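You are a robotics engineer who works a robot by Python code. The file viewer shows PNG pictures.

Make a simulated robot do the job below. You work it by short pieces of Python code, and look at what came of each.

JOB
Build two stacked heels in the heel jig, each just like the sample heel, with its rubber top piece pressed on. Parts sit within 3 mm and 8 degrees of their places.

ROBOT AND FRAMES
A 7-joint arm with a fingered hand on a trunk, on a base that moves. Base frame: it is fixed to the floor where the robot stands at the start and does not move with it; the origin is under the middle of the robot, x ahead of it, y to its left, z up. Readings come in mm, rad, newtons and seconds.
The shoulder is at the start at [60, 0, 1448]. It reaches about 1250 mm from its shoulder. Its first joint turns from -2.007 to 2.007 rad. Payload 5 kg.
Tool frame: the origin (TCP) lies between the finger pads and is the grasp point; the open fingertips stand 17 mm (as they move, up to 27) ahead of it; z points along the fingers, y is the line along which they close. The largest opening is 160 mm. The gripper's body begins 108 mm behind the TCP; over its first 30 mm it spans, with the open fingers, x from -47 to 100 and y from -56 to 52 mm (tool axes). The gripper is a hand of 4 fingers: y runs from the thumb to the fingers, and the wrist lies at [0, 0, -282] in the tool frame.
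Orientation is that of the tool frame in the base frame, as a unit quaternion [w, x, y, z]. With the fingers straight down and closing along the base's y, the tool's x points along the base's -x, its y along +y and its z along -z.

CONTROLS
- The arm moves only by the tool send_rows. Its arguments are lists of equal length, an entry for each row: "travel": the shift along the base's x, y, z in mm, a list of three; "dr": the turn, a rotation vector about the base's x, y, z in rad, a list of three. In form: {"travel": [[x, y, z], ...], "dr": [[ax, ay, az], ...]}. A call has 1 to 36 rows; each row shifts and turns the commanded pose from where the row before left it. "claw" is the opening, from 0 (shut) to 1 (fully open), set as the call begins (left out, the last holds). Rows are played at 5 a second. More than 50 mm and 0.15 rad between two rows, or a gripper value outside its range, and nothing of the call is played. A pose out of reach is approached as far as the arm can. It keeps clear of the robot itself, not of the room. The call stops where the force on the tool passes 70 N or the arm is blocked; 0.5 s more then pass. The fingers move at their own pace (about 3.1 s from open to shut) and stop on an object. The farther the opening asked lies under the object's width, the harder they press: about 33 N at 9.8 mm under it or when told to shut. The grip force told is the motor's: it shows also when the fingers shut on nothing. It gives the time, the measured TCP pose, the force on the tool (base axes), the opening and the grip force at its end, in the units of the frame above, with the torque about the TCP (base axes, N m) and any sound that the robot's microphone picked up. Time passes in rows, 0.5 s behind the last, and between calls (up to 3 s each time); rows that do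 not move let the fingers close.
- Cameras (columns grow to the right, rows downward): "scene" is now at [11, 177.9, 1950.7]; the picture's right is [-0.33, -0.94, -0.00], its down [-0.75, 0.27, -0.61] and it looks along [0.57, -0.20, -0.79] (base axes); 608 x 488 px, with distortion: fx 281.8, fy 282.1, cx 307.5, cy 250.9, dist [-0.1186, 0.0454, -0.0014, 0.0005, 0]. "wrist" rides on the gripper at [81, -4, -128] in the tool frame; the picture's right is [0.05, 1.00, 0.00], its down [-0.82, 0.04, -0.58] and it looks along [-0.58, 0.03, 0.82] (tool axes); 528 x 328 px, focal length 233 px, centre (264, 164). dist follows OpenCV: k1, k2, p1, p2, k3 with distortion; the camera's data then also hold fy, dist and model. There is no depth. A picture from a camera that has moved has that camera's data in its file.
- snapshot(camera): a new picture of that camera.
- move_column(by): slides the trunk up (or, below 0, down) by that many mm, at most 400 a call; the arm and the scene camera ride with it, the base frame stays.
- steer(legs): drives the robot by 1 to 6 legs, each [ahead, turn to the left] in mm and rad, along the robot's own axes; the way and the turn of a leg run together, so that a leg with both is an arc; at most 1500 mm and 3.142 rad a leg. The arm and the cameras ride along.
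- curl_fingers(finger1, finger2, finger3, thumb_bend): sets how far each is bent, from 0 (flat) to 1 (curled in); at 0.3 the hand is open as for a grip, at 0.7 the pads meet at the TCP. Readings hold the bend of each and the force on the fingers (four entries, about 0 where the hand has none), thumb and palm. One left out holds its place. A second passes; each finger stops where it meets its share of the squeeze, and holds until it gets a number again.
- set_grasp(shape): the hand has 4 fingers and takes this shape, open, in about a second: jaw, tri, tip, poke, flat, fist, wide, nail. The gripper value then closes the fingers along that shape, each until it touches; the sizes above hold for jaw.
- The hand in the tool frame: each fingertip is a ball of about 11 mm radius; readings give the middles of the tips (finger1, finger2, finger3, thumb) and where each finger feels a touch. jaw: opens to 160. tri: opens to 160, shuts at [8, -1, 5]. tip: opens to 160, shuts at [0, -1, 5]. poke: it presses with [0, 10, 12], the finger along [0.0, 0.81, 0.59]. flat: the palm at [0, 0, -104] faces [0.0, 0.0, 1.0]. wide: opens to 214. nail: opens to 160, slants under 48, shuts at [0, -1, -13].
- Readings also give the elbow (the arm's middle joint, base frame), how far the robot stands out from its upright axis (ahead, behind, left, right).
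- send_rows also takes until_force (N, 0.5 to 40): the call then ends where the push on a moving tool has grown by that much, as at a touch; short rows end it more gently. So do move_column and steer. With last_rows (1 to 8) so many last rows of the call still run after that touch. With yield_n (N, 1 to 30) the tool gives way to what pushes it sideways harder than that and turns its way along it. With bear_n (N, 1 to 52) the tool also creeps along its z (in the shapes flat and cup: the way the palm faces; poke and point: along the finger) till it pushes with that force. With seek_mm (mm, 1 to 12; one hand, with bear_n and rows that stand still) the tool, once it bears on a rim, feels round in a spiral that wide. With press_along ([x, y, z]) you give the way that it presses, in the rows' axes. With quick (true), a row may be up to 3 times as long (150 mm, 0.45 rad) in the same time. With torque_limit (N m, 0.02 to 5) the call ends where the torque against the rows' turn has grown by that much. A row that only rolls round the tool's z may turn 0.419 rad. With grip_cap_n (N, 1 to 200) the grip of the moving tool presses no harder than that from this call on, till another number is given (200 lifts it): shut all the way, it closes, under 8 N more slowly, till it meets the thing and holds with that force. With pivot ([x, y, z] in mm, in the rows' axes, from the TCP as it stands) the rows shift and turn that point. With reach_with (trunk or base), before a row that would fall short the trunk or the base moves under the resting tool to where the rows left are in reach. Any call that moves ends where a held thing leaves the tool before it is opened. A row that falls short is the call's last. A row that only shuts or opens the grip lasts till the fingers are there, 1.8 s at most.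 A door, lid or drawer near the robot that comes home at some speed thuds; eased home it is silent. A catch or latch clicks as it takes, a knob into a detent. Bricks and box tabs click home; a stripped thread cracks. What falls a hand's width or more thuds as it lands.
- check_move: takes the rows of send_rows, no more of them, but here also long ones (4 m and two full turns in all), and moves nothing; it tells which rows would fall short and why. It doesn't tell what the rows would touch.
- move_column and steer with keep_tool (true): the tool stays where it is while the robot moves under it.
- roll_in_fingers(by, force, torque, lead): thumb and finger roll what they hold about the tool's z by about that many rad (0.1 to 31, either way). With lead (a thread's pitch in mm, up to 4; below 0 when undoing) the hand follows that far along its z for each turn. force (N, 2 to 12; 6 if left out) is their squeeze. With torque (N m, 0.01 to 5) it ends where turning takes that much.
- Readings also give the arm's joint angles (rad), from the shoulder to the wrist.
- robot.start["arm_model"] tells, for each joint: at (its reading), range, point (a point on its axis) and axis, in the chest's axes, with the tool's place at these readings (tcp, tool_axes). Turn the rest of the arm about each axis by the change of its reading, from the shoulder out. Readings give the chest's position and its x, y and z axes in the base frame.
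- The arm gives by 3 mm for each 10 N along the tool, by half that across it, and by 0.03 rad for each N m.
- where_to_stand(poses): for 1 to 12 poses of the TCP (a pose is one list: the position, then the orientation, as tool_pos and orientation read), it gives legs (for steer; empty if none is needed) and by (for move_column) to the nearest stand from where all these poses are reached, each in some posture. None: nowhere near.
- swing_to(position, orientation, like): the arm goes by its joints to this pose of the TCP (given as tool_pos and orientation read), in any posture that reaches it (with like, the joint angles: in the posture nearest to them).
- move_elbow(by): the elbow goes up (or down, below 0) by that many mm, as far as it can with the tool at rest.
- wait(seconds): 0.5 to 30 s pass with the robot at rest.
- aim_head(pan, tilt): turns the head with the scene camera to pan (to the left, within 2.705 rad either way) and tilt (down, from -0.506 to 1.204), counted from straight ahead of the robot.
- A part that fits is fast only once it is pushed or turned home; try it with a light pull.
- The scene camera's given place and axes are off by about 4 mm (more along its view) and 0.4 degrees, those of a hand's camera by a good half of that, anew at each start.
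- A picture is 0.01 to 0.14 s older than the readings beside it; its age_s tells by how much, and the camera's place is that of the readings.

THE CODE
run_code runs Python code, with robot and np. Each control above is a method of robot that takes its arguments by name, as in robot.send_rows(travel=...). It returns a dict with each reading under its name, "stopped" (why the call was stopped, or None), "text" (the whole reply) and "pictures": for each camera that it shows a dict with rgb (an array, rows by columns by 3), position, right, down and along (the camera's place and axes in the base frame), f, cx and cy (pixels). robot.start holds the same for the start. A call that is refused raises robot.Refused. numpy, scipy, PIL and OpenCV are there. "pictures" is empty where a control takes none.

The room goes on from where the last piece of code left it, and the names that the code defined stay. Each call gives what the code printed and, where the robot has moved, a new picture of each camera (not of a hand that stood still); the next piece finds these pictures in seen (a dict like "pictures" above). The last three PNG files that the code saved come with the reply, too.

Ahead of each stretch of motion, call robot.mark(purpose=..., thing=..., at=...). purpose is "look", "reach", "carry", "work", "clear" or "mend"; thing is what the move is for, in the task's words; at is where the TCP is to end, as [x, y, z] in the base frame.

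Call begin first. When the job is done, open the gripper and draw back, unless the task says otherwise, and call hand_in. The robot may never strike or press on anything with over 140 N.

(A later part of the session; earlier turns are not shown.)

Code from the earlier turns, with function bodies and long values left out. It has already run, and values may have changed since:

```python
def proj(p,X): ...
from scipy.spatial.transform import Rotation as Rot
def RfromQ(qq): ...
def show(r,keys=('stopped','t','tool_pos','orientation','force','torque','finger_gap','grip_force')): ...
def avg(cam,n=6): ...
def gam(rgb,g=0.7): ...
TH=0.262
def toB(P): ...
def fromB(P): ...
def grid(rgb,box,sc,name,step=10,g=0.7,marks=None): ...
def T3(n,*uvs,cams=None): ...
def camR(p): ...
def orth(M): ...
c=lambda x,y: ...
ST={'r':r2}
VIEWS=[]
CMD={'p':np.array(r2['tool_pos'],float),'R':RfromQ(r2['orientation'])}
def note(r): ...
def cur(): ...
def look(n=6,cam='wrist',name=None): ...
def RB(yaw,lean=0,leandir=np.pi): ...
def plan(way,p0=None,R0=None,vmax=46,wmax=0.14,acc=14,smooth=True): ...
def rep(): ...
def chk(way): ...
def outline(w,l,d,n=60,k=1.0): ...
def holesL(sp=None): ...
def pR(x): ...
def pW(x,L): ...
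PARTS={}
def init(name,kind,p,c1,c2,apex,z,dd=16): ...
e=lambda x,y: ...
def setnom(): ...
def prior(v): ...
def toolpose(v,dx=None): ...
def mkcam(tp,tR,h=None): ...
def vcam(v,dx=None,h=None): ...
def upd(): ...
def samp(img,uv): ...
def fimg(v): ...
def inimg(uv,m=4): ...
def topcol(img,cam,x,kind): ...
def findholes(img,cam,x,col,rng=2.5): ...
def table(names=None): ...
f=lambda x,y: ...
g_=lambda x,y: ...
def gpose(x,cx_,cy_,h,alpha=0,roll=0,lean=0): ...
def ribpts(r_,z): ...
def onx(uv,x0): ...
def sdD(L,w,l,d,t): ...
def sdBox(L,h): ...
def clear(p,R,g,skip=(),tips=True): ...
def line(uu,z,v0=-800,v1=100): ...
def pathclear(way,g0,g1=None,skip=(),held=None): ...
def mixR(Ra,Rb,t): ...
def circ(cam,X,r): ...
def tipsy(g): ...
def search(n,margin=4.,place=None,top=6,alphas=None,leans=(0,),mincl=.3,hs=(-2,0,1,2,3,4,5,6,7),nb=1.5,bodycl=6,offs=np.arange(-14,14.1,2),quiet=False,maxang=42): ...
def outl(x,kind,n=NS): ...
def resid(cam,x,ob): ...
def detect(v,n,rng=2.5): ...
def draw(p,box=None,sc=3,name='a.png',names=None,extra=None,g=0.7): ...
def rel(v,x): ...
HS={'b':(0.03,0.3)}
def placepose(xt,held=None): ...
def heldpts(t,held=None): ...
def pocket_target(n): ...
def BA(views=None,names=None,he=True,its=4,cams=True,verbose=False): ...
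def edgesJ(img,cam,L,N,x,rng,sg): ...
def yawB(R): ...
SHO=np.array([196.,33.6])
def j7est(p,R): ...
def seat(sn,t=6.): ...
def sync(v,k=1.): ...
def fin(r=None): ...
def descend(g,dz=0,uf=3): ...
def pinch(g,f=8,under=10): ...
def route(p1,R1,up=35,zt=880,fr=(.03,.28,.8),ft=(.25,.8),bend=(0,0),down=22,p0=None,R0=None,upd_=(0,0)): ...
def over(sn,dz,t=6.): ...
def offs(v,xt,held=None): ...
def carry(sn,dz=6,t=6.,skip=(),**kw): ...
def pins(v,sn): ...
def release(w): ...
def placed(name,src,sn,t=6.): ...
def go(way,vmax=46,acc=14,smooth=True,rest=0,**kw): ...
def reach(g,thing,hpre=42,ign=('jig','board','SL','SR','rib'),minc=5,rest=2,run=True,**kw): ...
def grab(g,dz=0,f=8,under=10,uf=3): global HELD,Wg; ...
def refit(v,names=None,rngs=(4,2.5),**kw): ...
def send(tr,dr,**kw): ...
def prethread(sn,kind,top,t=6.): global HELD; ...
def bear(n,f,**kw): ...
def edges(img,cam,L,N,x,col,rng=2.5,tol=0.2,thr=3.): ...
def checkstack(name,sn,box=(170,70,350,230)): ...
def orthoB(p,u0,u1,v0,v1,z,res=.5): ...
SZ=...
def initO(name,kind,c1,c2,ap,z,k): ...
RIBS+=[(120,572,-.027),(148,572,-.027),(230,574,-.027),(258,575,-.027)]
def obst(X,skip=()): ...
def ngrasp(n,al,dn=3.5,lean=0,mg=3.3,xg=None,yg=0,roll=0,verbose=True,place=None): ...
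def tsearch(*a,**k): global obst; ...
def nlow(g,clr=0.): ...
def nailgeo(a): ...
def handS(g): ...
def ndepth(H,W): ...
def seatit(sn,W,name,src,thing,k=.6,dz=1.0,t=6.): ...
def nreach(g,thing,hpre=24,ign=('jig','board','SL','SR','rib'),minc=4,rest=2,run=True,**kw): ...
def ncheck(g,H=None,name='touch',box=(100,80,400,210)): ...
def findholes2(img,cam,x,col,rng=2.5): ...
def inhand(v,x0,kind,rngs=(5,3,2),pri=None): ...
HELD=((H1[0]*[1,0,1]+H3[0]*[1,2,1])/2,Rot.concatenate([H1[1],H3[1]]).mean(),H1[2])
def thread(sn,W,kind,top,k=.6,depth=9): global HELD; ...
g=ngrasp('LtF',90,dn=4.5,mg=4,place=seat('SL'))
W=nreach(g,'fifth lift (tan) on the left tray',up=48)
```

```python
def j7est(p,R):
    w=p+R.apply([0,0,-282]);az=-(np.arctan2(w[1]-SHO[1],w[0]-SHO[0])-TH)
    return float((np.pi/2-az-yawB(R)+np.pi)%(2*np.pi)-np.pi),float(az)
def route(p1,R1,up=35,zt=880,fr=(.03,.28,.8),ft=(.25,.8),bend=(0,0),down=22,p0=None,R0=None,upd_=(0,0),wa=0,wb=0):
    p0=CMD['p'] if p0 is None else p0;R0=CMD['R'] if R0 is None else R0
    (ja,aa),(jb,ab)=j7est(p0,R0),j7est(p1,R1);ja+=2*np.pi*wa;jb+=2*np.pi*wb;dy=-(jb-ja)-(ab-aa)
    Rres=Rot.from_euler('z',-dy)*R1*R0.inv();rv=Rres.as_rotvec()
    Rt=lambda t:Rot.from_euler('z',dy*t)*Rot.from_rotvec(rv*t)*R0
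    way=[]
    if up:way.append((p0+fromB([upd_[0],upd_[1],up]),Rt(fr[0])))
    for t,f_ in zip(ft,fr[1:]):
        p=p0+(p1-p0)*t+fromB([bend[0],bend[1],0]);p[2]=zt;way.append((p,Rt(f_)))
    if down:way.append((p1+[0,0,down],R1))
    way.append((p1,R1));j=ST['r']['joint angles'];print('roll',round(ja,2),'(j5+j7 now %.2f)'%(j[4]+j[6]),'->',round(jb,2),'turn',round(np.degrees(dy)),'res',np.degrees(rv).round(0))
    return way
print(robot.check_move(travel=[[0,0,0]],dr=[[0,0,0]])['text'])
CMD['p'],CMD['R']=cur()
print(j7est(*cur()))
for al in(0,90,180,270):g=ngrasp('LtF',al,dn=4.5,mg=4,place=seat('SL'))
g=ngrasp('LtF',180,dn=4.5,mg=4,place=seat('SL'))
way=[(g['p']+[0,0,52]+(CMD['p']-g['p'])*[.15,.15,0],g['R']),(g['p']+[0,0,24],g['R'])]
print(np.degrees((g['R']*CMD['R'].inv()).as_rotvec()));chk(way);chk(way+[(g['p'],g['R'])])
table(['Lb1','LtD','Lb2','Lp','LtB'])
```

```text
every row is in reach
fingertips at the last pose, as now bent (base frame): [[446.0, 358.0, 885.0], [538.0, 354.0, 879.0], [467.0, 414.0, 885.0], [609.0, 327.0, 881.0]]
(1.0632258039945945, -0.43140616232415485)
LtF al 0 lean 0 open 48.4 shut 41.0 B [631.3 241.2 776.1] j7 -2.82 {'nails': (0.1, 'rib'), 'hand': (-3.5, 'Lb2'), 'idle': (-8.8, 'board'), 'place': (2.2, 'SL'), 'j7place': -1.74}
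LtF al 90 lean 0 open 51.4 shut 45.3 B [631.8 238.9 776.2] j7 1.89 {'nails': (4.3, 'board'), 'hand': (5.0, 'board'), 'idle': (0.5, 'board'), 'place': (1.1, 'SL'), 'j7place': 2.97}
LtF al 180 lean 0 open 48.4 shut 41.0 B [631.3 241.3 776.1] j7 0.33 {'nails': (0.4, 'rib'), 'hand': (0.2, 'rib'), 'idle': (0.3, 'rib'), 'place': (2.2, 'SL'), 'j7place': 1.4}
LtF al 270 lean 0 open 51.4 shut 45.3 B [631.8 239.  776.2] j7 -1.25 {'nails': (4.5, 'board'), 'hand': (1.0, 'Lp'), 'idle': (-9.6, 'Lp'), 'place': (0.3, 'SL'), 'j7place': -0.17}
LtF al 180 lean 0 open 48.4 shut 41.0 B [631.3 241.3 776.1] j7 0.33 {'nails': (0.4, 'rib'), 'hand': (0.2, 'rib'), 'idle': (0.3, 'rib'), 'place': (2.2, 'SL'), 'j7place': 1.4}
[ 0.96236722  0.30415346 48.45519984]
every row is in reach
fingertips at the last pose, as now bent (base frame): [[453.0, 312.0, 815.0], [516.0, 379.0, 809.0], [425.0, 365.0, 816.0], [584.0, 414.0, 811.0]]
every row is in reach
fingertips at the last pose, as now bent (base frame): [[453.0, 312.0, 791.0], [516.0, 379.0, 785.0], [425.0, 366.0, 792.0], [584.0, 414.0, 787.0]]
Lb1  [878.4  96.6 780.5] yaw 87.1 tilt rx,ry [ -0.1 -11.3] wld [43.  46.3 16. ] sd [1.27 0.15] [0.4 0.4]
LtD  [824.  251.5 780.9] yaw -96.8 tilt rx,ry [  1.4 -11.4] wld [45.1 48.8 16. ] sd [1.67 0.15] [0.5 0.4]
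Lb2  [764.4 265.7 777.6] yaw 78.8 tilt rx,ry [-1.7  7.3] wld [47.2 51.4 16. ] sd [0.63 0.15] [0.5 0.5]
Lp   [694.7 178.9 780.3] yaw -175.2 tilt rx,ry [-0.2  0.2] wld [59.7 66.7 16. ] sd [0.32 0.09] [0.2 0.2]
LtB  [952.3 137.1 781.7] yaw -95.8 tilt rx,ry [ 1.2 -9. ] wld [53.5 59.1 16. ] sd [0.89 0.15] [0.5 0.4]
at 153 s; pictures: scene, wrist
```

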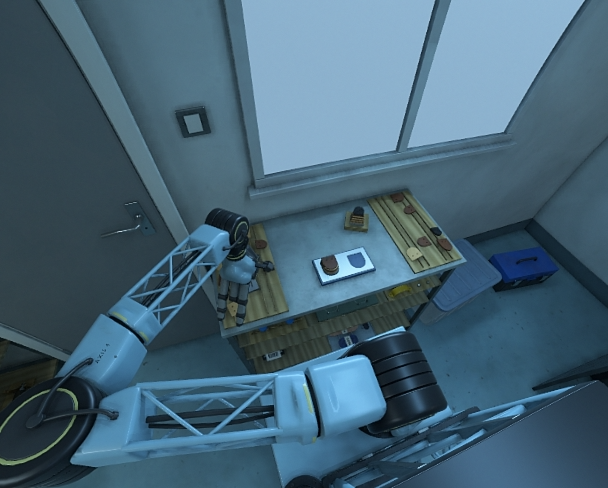

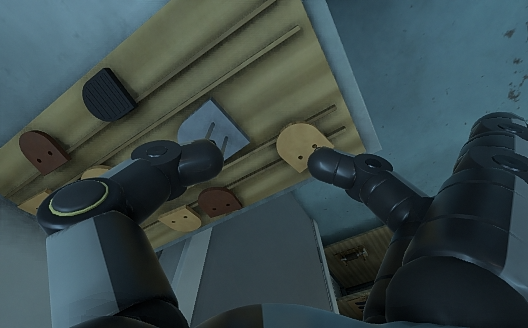

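```python
def j7est(p,R):
    w=p+R.apply([0,0,-282]);az=-(np.arctan2(w[1]-SHO[1],w[0]-SHO[0])-TH)
    return float((-np.pi/2-az-yawB(R)+np.pi)%(2*np.pi)-np.pi),float(az)
print(j7est(*cur()),[ (v['name'],round(j7est(v['tp'],v['tR'])[0],2)) for v in VIEWS[-6:]])
g=ngrasp('LtF',180,dn=4.5,mg=4,place=seat('SL'))
HS['b']=(0.03,);pc=pathclear(way,51,g['ao']);HS['b']=(0.03,.22);print(pc)
if min(v[0] for k,v in pc)>8:
    robot.mark(purpose="reach",thing='fifth lift (tan) on the left tray',at=g['p'].tolist())
    r=go(way,claw=g['ao']/160,rest=2);fin()
    W=look(8,name='preLtF');old=PARTS['LtF']['x'].copy();refit(W,rngs=(4,2.5));table(['LtF']);print('moved',(PARTS['LtF']['x']-old)[:3].round(1));sync(W,0);draw(W,None,2.4,'a.png',g=.6)
```

```text
(-2.0783668495951986, -0.43140616232415485) [('grip', 2.32), ('liftRb1', 2.32), ('thr', -0.22), ('thrc', -0.23), ('relL4', -0.23), ('preLtF', -2.08)]
LtF al 180 lean 0 open 48.4 shut 41.0 B [631.3 241.3 776.1] j7 -2.82 {'nails': (0.4, 'rib'), 'hand': (0.2, 'rib'), 'idle': (0.3, 'rib'), 'place': (2.2, 'SL'), 'j7place': -1.74}
[('LtF', (16.4, 1.0)), ('rib', (22.2, 1.0)), ('Lp', (24.8, 0.58)), ('board', (28.8, 1.0))]
B [633.7 239.7 798.8] err [ 2.4 -1.5 -1.3] [-0.008 -0.001  0.001] F [-0.3, 0.2, 0.2] gap 48.9 grip 0.1 j [-1.555, 1.491, -1.372, 2.201, 1.614, 1.361, 2.283] 
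 tips [[30.0, 123.5, -14.7], [0.2, 34.1, -10.9], [-29.4, 124.5, -15.0], [-0.4, -37.3, -14.2]] ff [0.0, 0.0, 0.0, 0.1, 0.1, 0.1] bend [0.01, 0.62, 0.02, 0.45] touch None t 155.2
{'Lb2': (84, 2, 0.81), 'Lp': (44, 0, 0.35), 'LtF': (84, 2, 0.49)} HE [ 1.2659 -1.388  -1.6486  0.0007  0.0031  0.0013 -0.3406]
LtF  [629.5 250.1 782.7] yaw 102.5 tilt rx,ry [ 0.2 -0. ] wld [49.3 53.8 15.9] sd [0.31 0.08] [0.2 0.2]
moved [-0.1  0.4 -0.3]
true-cmd [ 2.38 -1.62 -1.16] [-0.0084 -0.0006  0.0027]
at 155 s; pictures: scene, wrist, a.png
```

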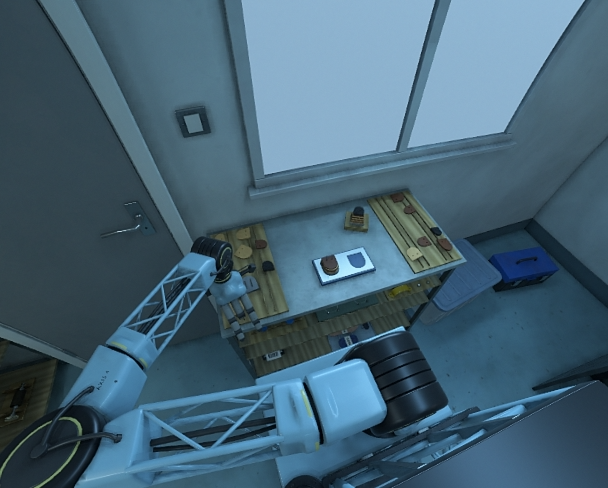

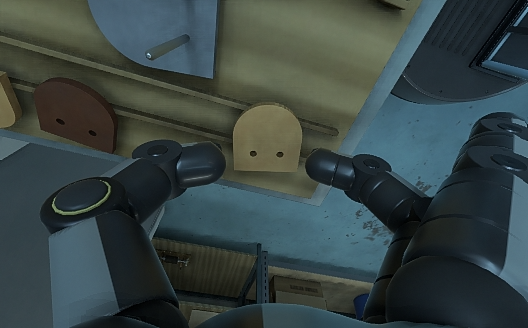

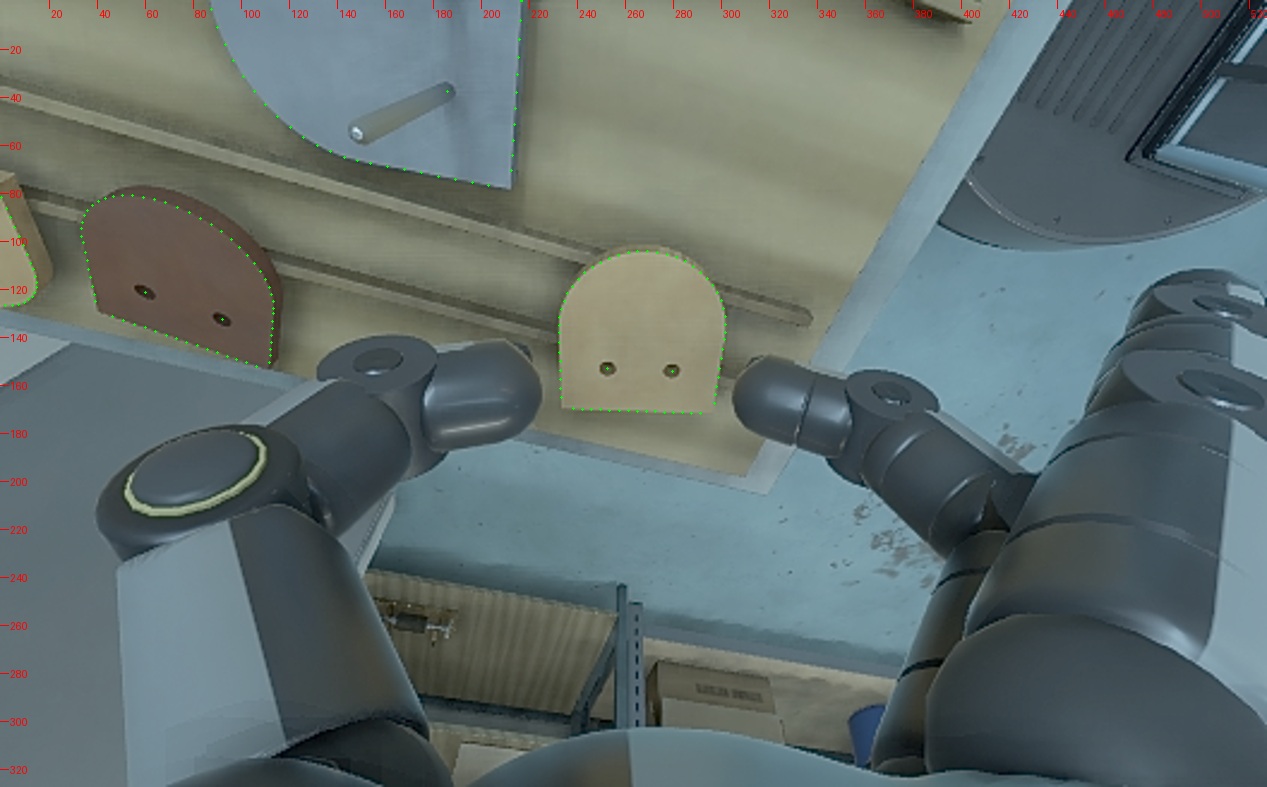

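```python
g=ngrasp('LtF',180,dn=4.5,mg=4,place=seat('SL'))
sync(W,.6);r=go([(g['p'],g['R'])],vmax=5,acc=3,until_force=2.5);fin();print(r['stopped'])
W,H=ncheck(g)
```

```text
LtF al 180 lean 0 open 48.4 shut 41.0 B [631.4 241.7 775.8] j7 -2.82 {'nails': (0.1, 'rib'), 'hand': (-0.1, 'rib'), 'idle': (0.1, 'rib'), 'place': (2.2, 'SL'), 'j7place': -1.74}
true-cmd [ 2.38 -1.62 -1.16] [-0.0084 -0.0006  0.0027]
B [632.4 242.8 776.6] err [1.  1.1 0.8] [-0.003  0.003 -0.003] F [0.9, -0.3, 0.5] gap 48.9 grip 0.1 j [-1.552, 1.51, -1.333, 2.197, 1.658, 1.344, 2.278] 
 tips [[30.0, 123.5, -14.7], [0.2, 34.1, -10.9], [-29.4, 124.5, -15.0], [-0.4, -37.3, -14.2]] ff [0.0, 0.0, 0.1, 0.0, 0.0, 0.0] bend [0.01, 0.62, 0.02, 0.45] touch None t 156.8
None
inhand p [-9.26  0.52 -7.49] yaw,rx,ry [-179.8   -0.4   -0.1] chg [-0.9 -0.6 -1.1] [-0.2  0.  -0.1] n 77 2 rms 0.28 sd [0.16 0.05 0.25] [0.2 0.4 0.3] holes [[280.02, 170.94, 2.5], [249.63, 169.81, 2.54]]
finger nail depth 6.1 edge gap 3.1 at [-9.2 27.7] pad centre h 3.7
thumb nail depth 5.0 edge gap 5.1 at [ -9.3 -29.8] pad centre h 6.5
at 157 s; pictures: scene, wrist, a.png
```

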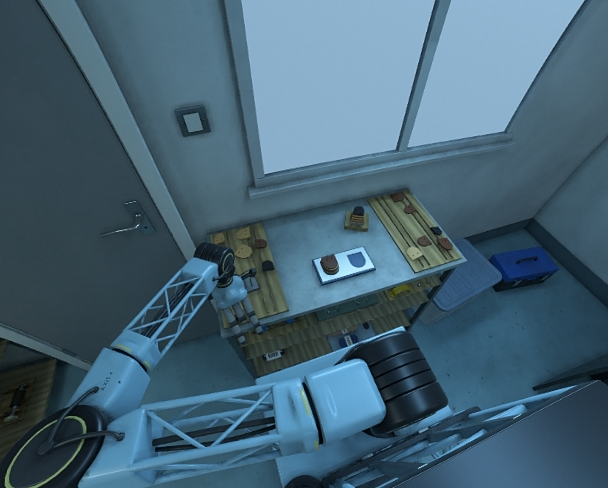

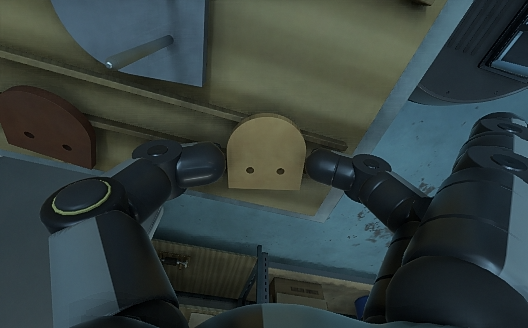

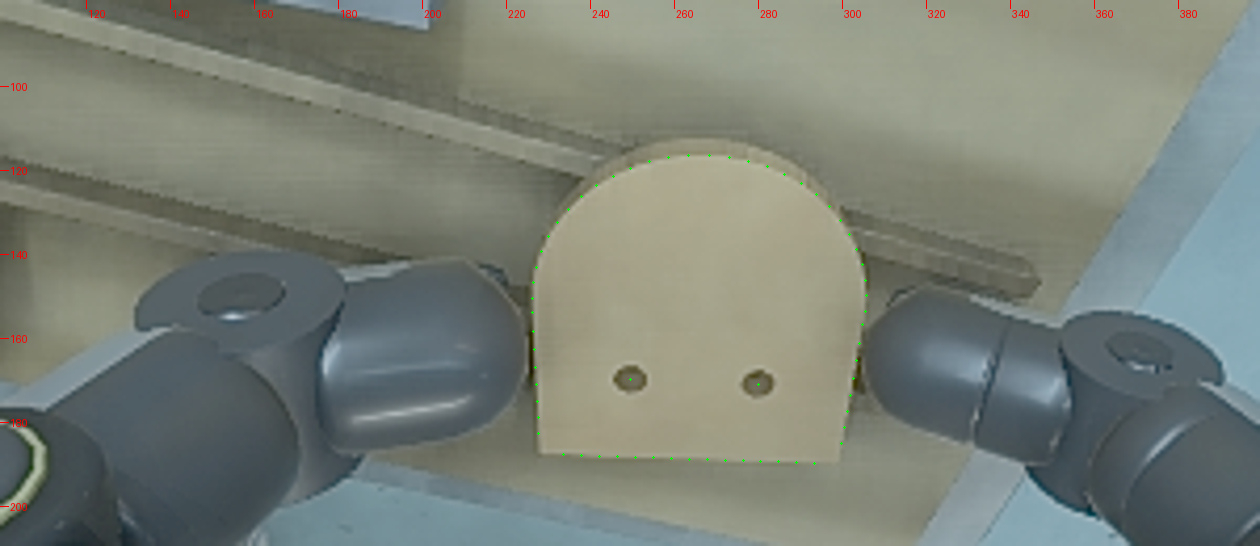

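```python
r=bear(5,3,claw=31/160,grip_cap_n=7)
W,H=ncheck(g,H,name='grip')
```

```text
B [632.4 242.3 776.9] err [1.  0.6 0. ] [-0.002  0.002 -0.003] F [0.4, 0.2, 3.0] gap 41.0 grip 7.3 j [-1.552, 1.506, -1.335, 2.196, 1.655, 1.344, 2.278] 
 tips [[31.0, 102.0, 1.4], [-0.6, 31.8, -12.3], [-29.6, 101.5, 0.7], [-0.6, -32.5, -14.1]] ff [0.0, 6.5, 0.0, 0.0, 6.3, 0.0] bend [0.21, 0.64, 0.21, 0.5] touch [None, [-1.8, 24.8, -3.6], None, [-1.2, -24.0, -3.0]] t 159.1
 stopped None
inhand p [-9.18  0.88 -5.91] yaw,rx,ry [-179.9   -0.4   -0.1] chg [0.1 0.4 1.6] [-0.  -0.  -0.1] n 61 2 rms 0.37 sd [0.23 0.08 0.35] [0.3 0.5 0.4] holes [[280.49, 169.46, 2.55], [250.37, 168.38, 2.52]]
finger nail depth 2.9 edge gap 0.0 at [-9.2 24.7] pad centre h 6.6
thumb nail depth 3.1 edge gap 0.3 at [ -9.2 -25. ] pad centre h 8.0
at 159 s; pictures: scene, wrist, a.png
```

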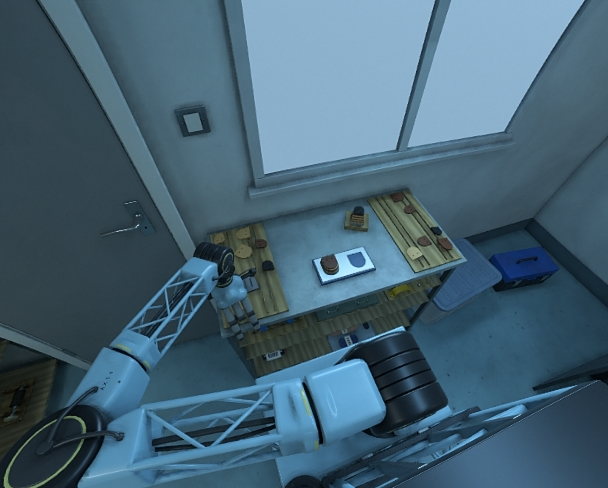

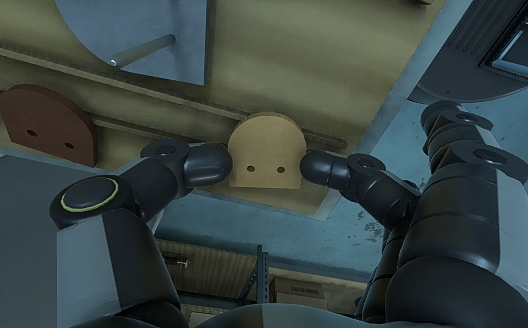

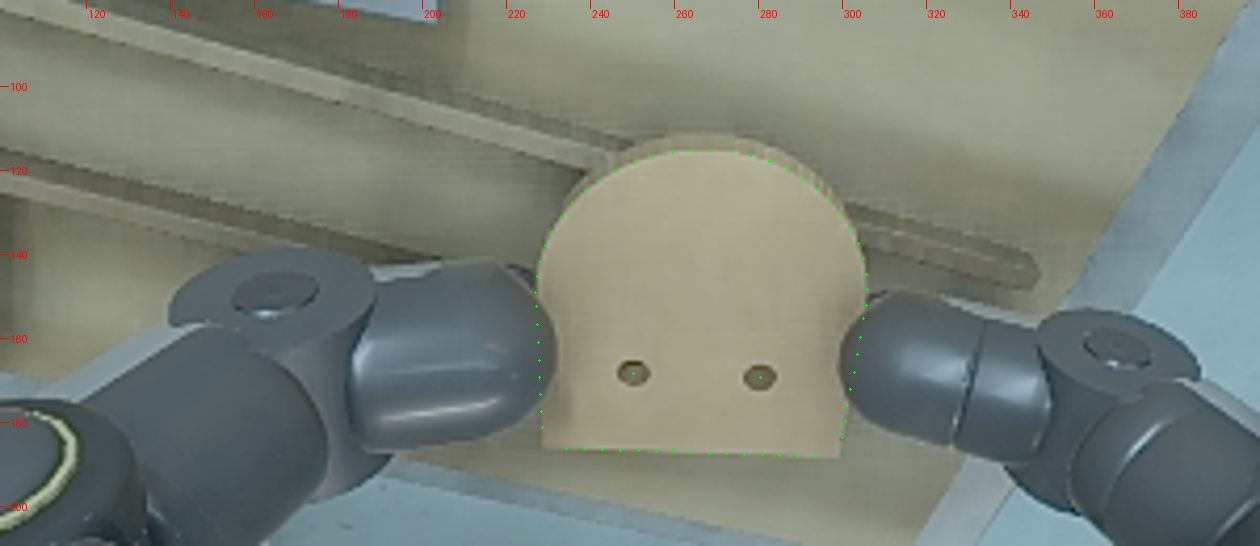

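```python
def nlift(n,H,thing,sn,t=6.,dz=18):
    global HELD
    PARTS[n]['on']=False
    robot.mark(purpose="carry",thing=thing,at=placepose(seat(sn,t),H)[0].tolist())
    r=go([(CMD['p']+[0,0,dz],CMD['R'])],vmax=7,acc=4);fin()
    W=look(6,name='lift'+n);upd();HELD=inhand(W,H,PARTS[n]['kind']);ndepth(HELD,W)
    draw(W,(100,80,400,210),4.2,'a.png',g=.5,extra=[W['held']],names=['Sr']);return W
W=nlift('LtF',H,"fifth lift (tan) to the left heel",'SL')
way,pc=carry('SL',wa=1,up=50,fr=(.06,.3,.8));chk(way);print(len(plan(way,vmax=40,acc=12,wmax=.145)[0]))
```

```text
B [631.2 241.8 793.5] err [-0.2  0.1 -1.4] [-0.002  0.002 -0.003] F [0.3, -0.9, -0.2] gap 40.2 grip 6.8 j [-1.555, 1.48, -1.358, 2.206, 1.623, 1.347, 2.278] 
 tips [[30.1, 94.7, 4.6], [-0.6, 31.8, -12.3], [-30.8, 95.5, 3.6], [0.7, -31.7, -14.1]] ff [0.0, 5.9, 0.0, 0.0, 5.9, 0.0] bend [0.27, 0.64, 0.26, 0.5] touch [None, [-2.3, 26.1, -2.5], None, [-3.6, -24.0, -1.1]] t 160.3
inhand p [-9.11  1.51 -5.49] yaw,rx,ry [-179.9   -2.    -0.6] chg [0.1 0.6 0.4] [-1.6 -0.5 -0. ] n 59 2 rms 0.49 sd [0.25 0.08 0.39] [0.3 0.4 0.4] holes [[281.42, 168.77, 2.51], [251.34, 168.31, 2.52]]
finger nail depth 1.7 edge gap -0.6 at [-9.1 24.1] pad centre h 7.9
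thumb nail depth 3.3 edge gap 0.1 at [ -9.2 -24.7] pad centre h 7.6
roll 3.46 (j5+j7 now 3.90) -> -1.76 turn 255 res [-1.  1. -0.]
[('SL', (13.7, 1.0)), ('rib', (16.8, 0.0)), ('board', (19.6, 0.0)), ('Lp', (33.1, 0.0))] 35
every row is in reach
fingertips at the last pose, as now bent (base frame): [[645.0, 141.0, 841.0], [688.0, 84.0, 856.0], [703.0, 154.0, 842.0], [701.0, 23.0, 856.0]]
34
at 160 s; pictures: scene, wrist, a.png
```

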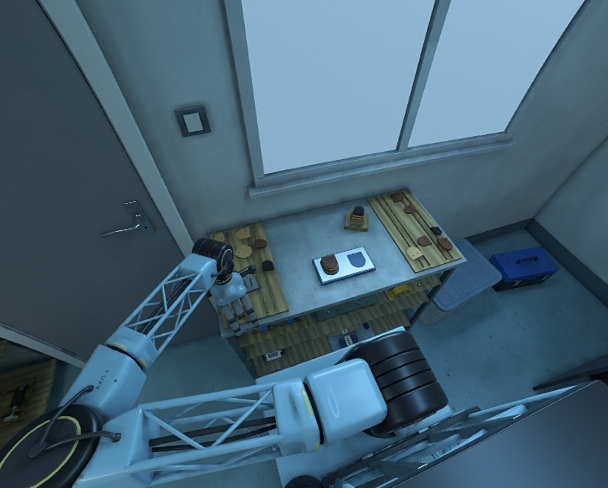

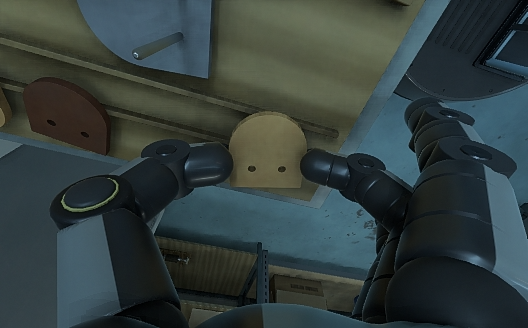

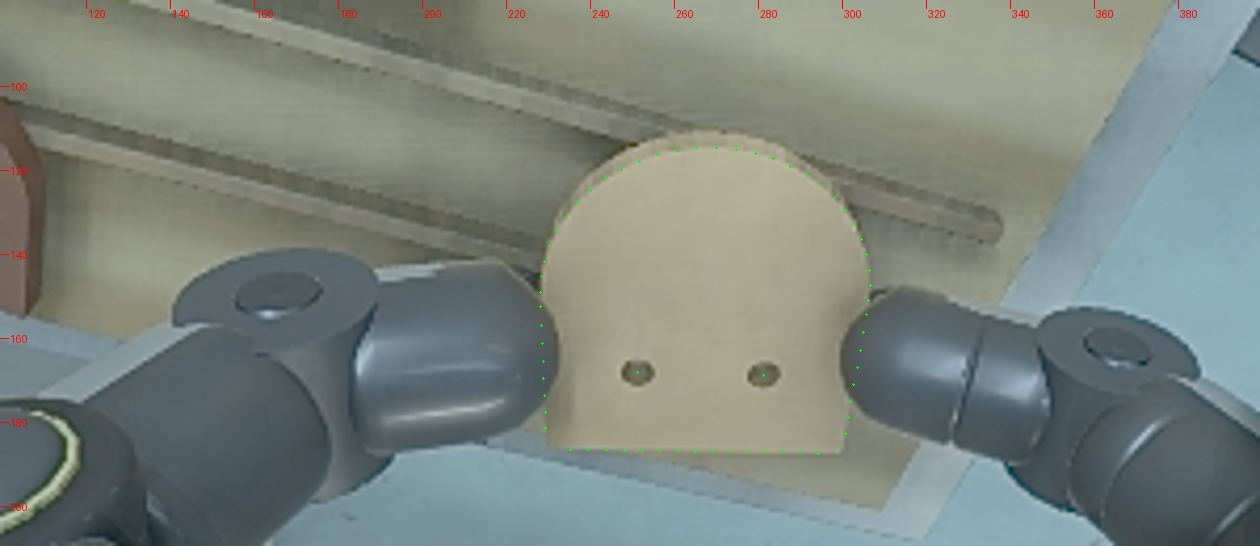

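```python
def prethread(sn,kind,top,t=6.):
    global HELD
    W=look(8,name='thr');upd();HELD=inhand(W,HELD,kind,rngs=(3,2),pri=[1.5,1.5,.8,.04,.05,.04]);refit(W,names=['J','JR' if sn=='SL' else 'JL']+top,rngs=(4,2));offs(W,over(sn,0,t));sync(W,0)
    draw(W,(120,0,400,220),4.2,'a.png',g=.6,extra=[W['held'],pins(W,sn)],names=['J','JR']+top);return W
r=go(way,vmax=40,acc=12,rest=2);fin();print([l for l in r['text'].split('\n') if 'reach' in l or 'elbow' in l])
W=prethread('SL','tan',['L4'])
```

```text
B [ 686.2 -126.9  843.2] err [ 1.3  0.8 -1.1] [-0.    -0.006 -0.003] F [0.4, 0.7, -0.3] gap 40.2 grip 7.3 j [-0.756, 1.232, -1.314, 2.225, 1.445, 1.201, -2.923] 
 tips [[29.7, 94.3, 5.1], [-0.6, 31.8, -12.3], [-30.8, 95.5, 3.6], [0.7, -31.7, -14.1]] ff [0.0, 5.7, 0.0, 0.0, 5.6, 0.0] bend [0.27, 0.64, 0.26, 0.5] touch [None, [-2.9, 25.0, -0.9], None, [-2.2, -24.5, -1.8]] t 167.9
['elbow: [481.2, 411.7, 1297.7]']
inhand p [-8.99  1.41 -5.72] yaw,rx,ry [-180.2   -2.1   -0.5] chg [ 0.1 -0.1 -0.2] [-0.1  0.1 -0.2] n 62 2 rms 1.24 sd [0.23 0.08 0.36] [0.3 0.4 0.5] holes [[281.23, 168.82, 2.41], [251.23, 168.29, 2.47]]
{'J': (60, 0, 0.57), 'JR': (79, 0, 0.28), 'L4': (41, 0, 0.8)} HE [ 1.3081 -1.5203 -1.6486  0.0002  0.0028  0.0013 -0.2904]
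part vs target [ 0.24 -0.84  5.12] rot(part axes) [-0.12 -0.2  -0.49]
true-cmd [ 0.39 -0.69 -1.16] [ 0.0013 -0.0053 -0.0048]
at 168 s; pictures: scene, wrist, a.png
```

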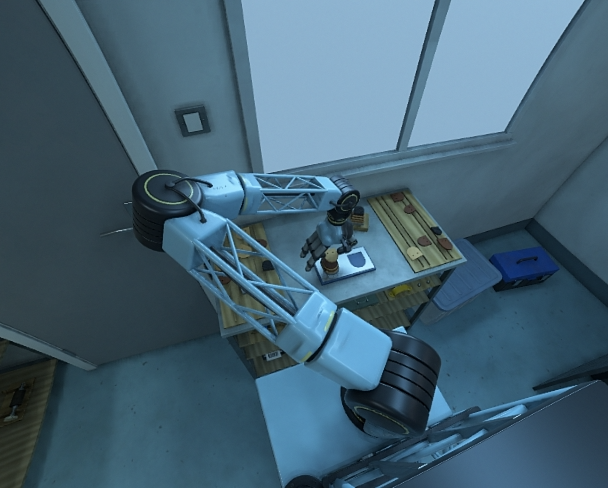

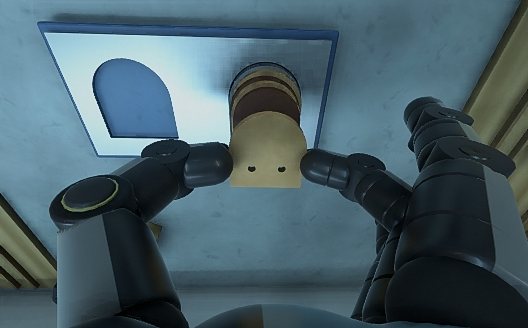

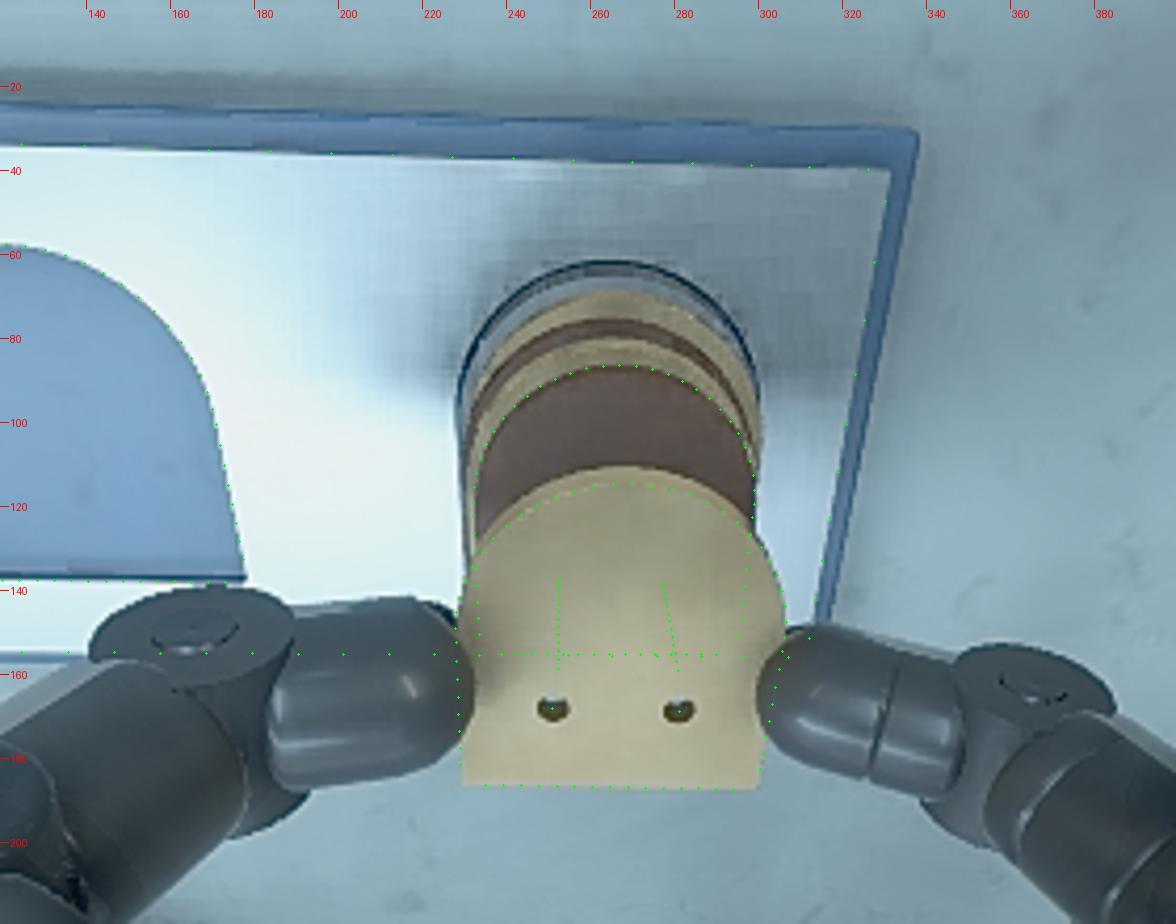

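```python
print(W['dx'].round(4))
for v in VIEWS[-14:]:print(v['name'],toB(v['dx'][:3]).round(2),v['dx'][3:].round(4),toB(v['p0']-v['tp']).round(2))
```

```text
[-0.0883 -0.6945 -0.0453  0.0014  0.0012 -0.0011]
preRb1 [-0.31 -0.49 -0.68] [ 0.0001 -0.0007 -0.0005] [-0.37  0.63  0.61]
touch [0. 0. 0.] [0. 0. 0.] [ 0.46 -0.5  -0.4 ]
grip [0. 0. 0.] [0. 0. 0.] [ 0.55 -0.92  0.13]
grip [0. 0. 0.] [0. 0. 0.] [ 0.45 -1.06  0.43]
liftRb1 [0. 0. 0.] [0. 0. 0.] [0.19 0.26 0.56]
thr [-0.57 -0.05  0.26] [-0.0009  0.0002  0.0006] [-0.64  0.22 -0.61]
thrc [0.05 0.18 0.29] [-0.0006  0.      0.0001] [-0.2  -0.32 -0.05]
relL4 [-0.01  0.38  0.07] [-0.0014 -0.0029 -0.0002] [-0.36 -0.08  1.12]
preLtF [ 0.44 -0.08 -0.49] [-0.0005 -0.0008  0.0016] [ 0.69 -0.67 -0.09]
preLtF [-0.16  0.02  0.14] [-0.0012 -0.0009  0.0025] [ 0.09 -0.13  0.04]
touch [0. 0. 0.] [0. 0. 0.] [-0.05 -0.63 -0.36]
grip [0. 0. 0.] [0. 0. 0.] [-0.    0.54  0.7 ]
liftLtF [0. 0. 0.] [0. 0. 0.] [ 0.37 -0.64  0.15]
thr [-0.27 -0.65 -0.05] [ 0.0014  0.0012 -0.0011] [-0.69 -0.83 -0.02]
at 168 s; pictures: none, as the robot has not moved
```

```python
W['loose']=3;refit(W,names=['J','JR','L4'],rngs=(3,2));print(toB(W['dx'][:3]).round(2),W['dx'][3:].round(4),W['sd'].round(4));d,a_=offs(W,over('SL',0))
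if np.linalg.norm(d[:2]-[.24,-.84])<1:
    robot.mark(purpose="carry",thing="fifth lift (tan) onto the pins of the left heel",at=placepose(seat('SL'))[0].tolist())
    W=thread('SL',W,'tan',['L4'],k=.7)
```

```text
{'J': (60, 0, 0.58), 'JR': (80, 0, 0.33), 'L4': (41, 0, 0.77)} HE [ 1.3459 -1.4641 -1.6488  0.0004  0.0027  0.0012 -0.261 ]
[-0.26 -0.94  0.18] [ 0.004   0.0025 -0.0009] [0.2313 0.2702 0.2587 0.0023 0.0024 0.001 ]
part vs target [ 0.26 -1.14  5.34] rot(part axes) [ 0.04 -0.16 -0.48]
true-cmd [ 0.4  -0.98 -0.93] [ 0.0039 -0.0039 -0.0047]
B [ 685.3 -126.6  827.3] err [ 0.3  0.9 -1.7] [-0.004  0.005 -0.001] F [0.1, -0.1, -0.4] gap 40.2 grip 7.3 j [-0.745, 1.243, -1.285, 2.218, 1.459, 1.189, -2.932] 
 tips [[29.7, 94.3, 5.1], [-0.6, 31.8, -12.3], [-30.8, 95.5, 3.6], [0.7, -31.7, -14.1]] ff [0.0, 5.8, 0.0, 0.0, 5.9, 0.1] bend [0.27, 0.64, 0.26, 0.5] touch [None, [-3.5, 25.9, -1.4], None, [-3.1, -24.3, -1.7]] t 169.5
stopped None
inhand p [-8.68  1.3  -6.18] yaw,rx,ry [180.2  -1.7   0.1] chg [ 0.3 -0.1 -0.5] [0.4 0.6 0.4] n 57 2 rms 1.43 sd [0.27 0.09 0.41] [0.3 0.5 0.5] holes [[281.26, 168.73, 2.53], [251.15, 168.35, 2.56]]
{'J': (51, 0, 0.38), 'JR': (76, 0, 0.28)} HE [ 1.3804 -1.4785 -1.6487  0.0004  0.0026  0.0012 -0.2371]
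part vs target [-0.05  1.02 -9.48] rot(part axes) [-0.12  0.28 -0.  ]
true-cmd [-0.08  1.01 -0.43] [-0.003   0.0044 -0.    ]
at 170 s; pictures: scene, wrist, a.png
```

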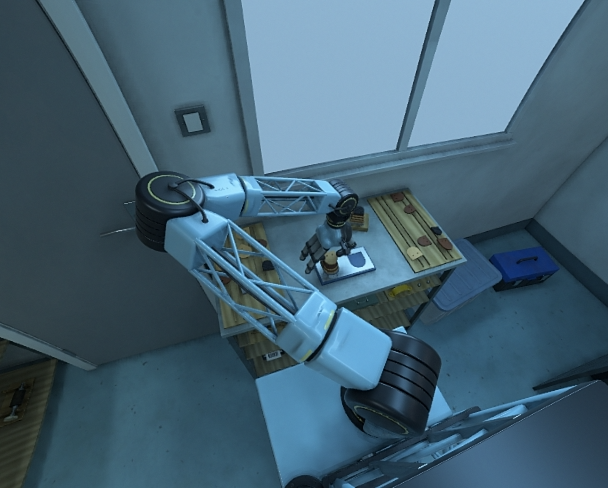

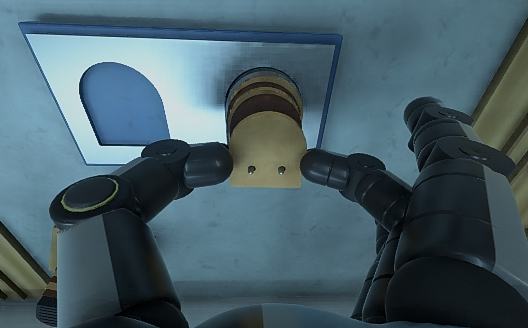

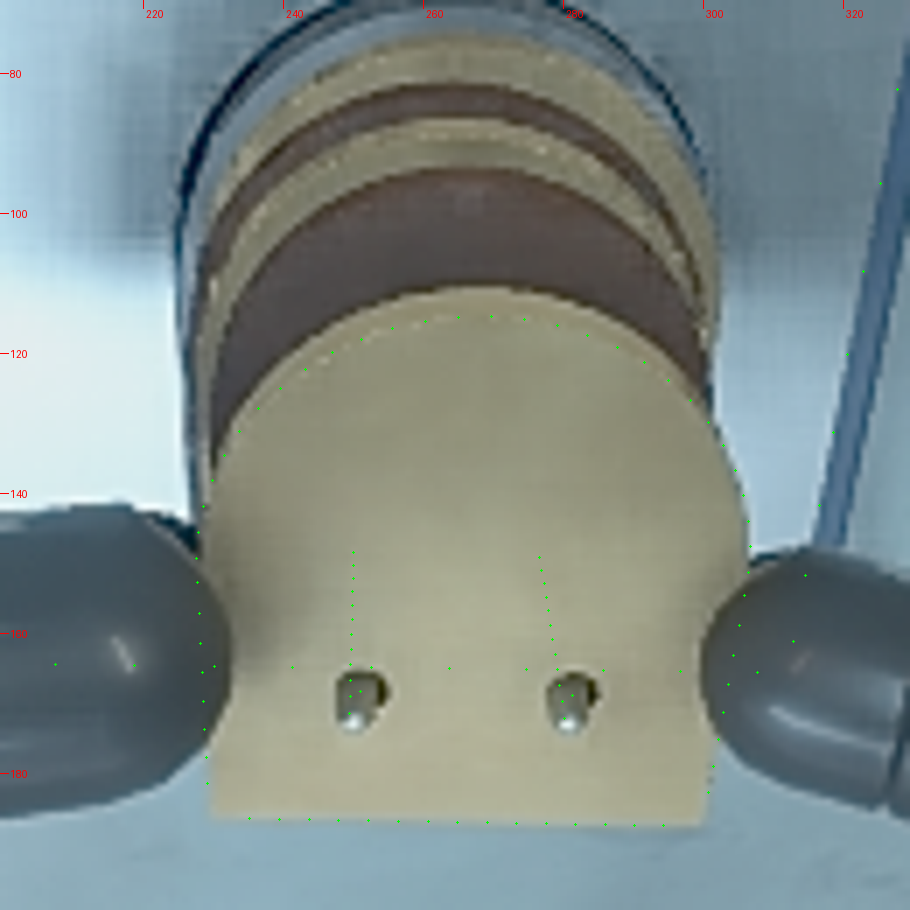

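```python
W=seatit('SL',W,'L5','LtF','fifth lift on the left heel',k=.7)
```

```text
true-cmd [-0.08  1.01 -0.43] [-0.003   0.0044 -0.    ]
STOPPED stopped in row 6: the force on the tool changed by as much as was asked; the commanded pose now lies on the row's line, as far along as the tool got
B [ 683.9 -126.8  811. ] err [-1.   0.8 -0. ] [-0.003  0.003 -0.001] F [0.1, 0.0, 1.1] gap 40.0 grip 6.8 j [-0.735, 1.271, -1.255, 2.215, 1.501, 1.18, -2.948] 
 tips [[29.7, 94.3, 5.1], [-0.6, 31.8, -12.3], [-29.6, 93.5, 4.6], [-0.2, -32.9, -12.9]] ff [0.0, 6.9, 0.0, 0.0, 7.0, 0.0] bend [0.27, 0.64, 0.27, 0.5] touch [None, [-2.8, 24.7, -2.5], None, [-2.5, -23.9, -2.6]] t 171.6
above seat [-1.   0.8  2. ]
B [ 683.9 -126.7  810.8] err [-1.   0.9 -0.4] [-0.002  0.005  0.001] F [0.3, -1.0, -0.3] gap 48.8 grip 0.0 j [-0.733, 1.271, -1.255, 2.215, 1.501, 1.18, -2.95] 
 tips [[29.9, 123.2, -13.1], [-0.1, 34.2, -12.2], [-29.5, 123.6, -14.4], [0.7, -37.1, -14.0]] ff [0.1, 0.1, 0.0, 0.0, 0.0, 0.0] bend [0.02, 0.62, 0.02, 0.45] touch None t 173.3
{'J': (43, 0, 0.41), 'JR': (71, 0, 0.35), 'L5': (59, 0, 1.07)} HE [ 1.3854 -1.4928 -1.6486  0.0003  0.0025  0.0011 -0.2328]
L5   [ 692.1 -127.7  817.3] yaw -2.7 tilt rx,ry [-0.9  1.1] wld [49.4 53.7 16. ] sd [0.55 0.15] [0.6 0.6]
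seat [ 694.  -126.7  814.7]
true-cmd [-0.81 -0.06 -1.  ] [-0.0015  0.0042  0.0004]
at 173 s; pictures: scene, wrist, a.png
```

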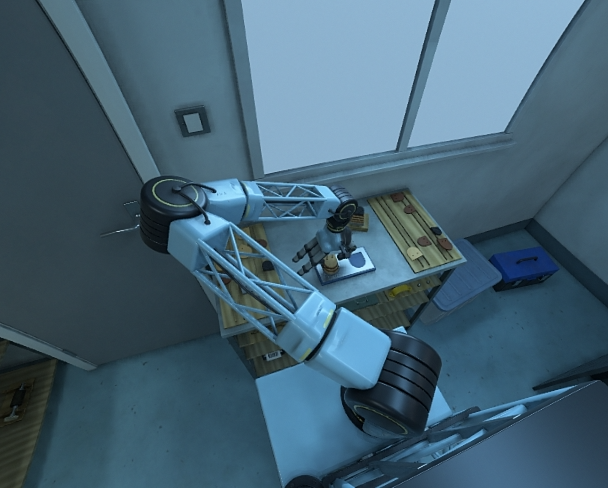

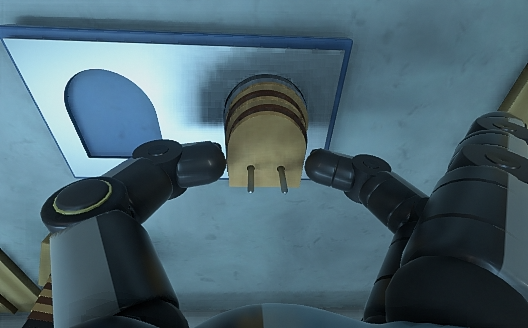

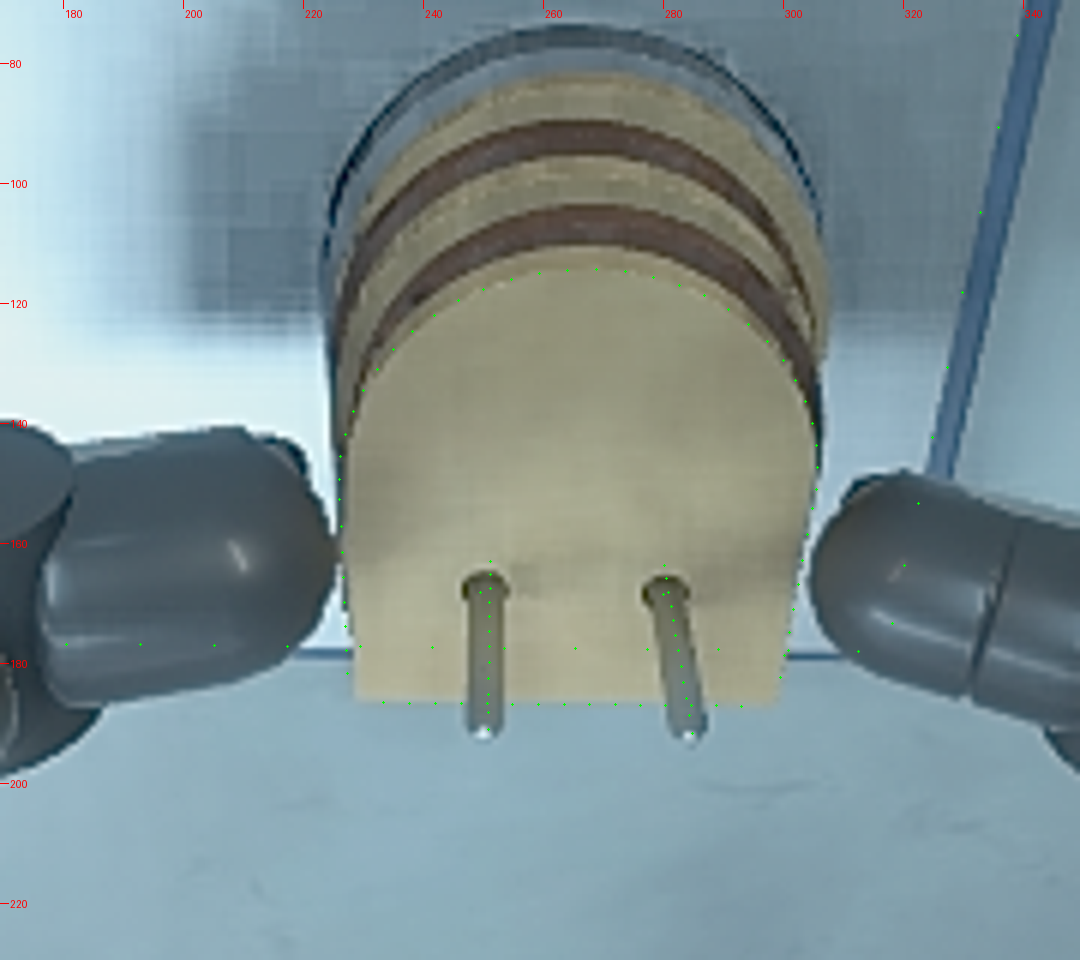

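```python
x=seat('SL',0);print(proj(W['cam'],pW(np.r_[x,SZ[5],16],holesL())).round(1))
for al in(0,90,180,270):
    g=ngrasp('Rb2',al,dn=4.5,mg=4,place=seat('SL'))
for al in(0,90,180,270):
    g=ngrasp('Lb2',al,dn=4.5,mg=4,place=seat('SL'))
print(j7est(*cur()))
```

```text
[[281.1 168.9]
 [251.2 168.2]]
Rb2 al 0 lean 0 open 46.7 shut 39.2 B [ 668.4 -543.   769.1] j7 2.27 {'nails': (0.6, 'board'), 'hand': (0.3, 'board'), 'idle': (-15.0, 'board'), 'place': (2.1, 'SL'), 'j7place': 1.4}
Rb2 al 90 lean 0 open 49.7 shut 42.9 B [ 668.4 -540.8  769.2] j7 0.70 {'nails': (-1.0, 'board'), 'hand': (-6.7, 'rib'), 'idle': (-15.0, 'board'), 'place': (1.5, 'SL'), 'j7place': -0.17}
Rb2 al 180 lean 0 open 46.7 shut 39.2 B [ 668.4 -543.   769.1] j7 -0.87 {'nails': (0.4, 'board'), 'hand': (-3.7, 'rib'), 'idle': (-15.7, 'board'), 'place': (2.1, 'SL'), 'j7place': -1.74}
Rb2 al 270 lean 0 open 49.7 shut 42.9 B [ 668.4 -540.8  769.2] j7 -2.44 {'nails': (-1.1, 'board'), 'hand': (-7.2, 'rib'), 'idle': (-15.2, 'board'), 'place': (1.0, 'SL'), 'j7place': 2.97}
Lb2 al 0 lean 0 open 46.6 shut 39.1 B [761.9 257.3 773.7] j7 0.76 {'nails': (0.6, 'rib'), 'hand': (-2.5, 'LtD'), 'idle': (-12.2, 'board'), 'place': (2.1, 'SL'), 'j7place': 1.4}
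Lb2 al 90 lean 0 open 49.8 shut 43.0 B [761.5 255.1 774.3] j7 -0.82 {'nails': (-1.9, 'board'), 'hand': (-9.5, 'board'), 'idle': (-21.6, 'board'), 'place': (1.6, 'SL'), 'j7place': -0.17}
Lb2 al 180 lean 0 open 46.6 shut 39.1 B [762.  257.3 773.8] j7 -2.38 {'nails': (1.1, 'rib'), 'hand': (-4.2, 'LtD'), 'idle': (-11.7, 'board'), 'place': (2.1, 'SL'), 'j7place': -1.74}
Lb2 al 270 lean 0 open 49.8 shut 43.0 B [761.5 255.2 774.3] j7 2.32 {'nails': (-1.5, 'board'), 'hand': (-2.7, 'board'), 'idle': (-2.2, 'Lp'), 'place': (1.1, 'SL'), 'j7place': 2.97}
(-1.7671902433820312, 0.23770985255305735)
at 173 s; pictures: none, as the robot has not moved
```

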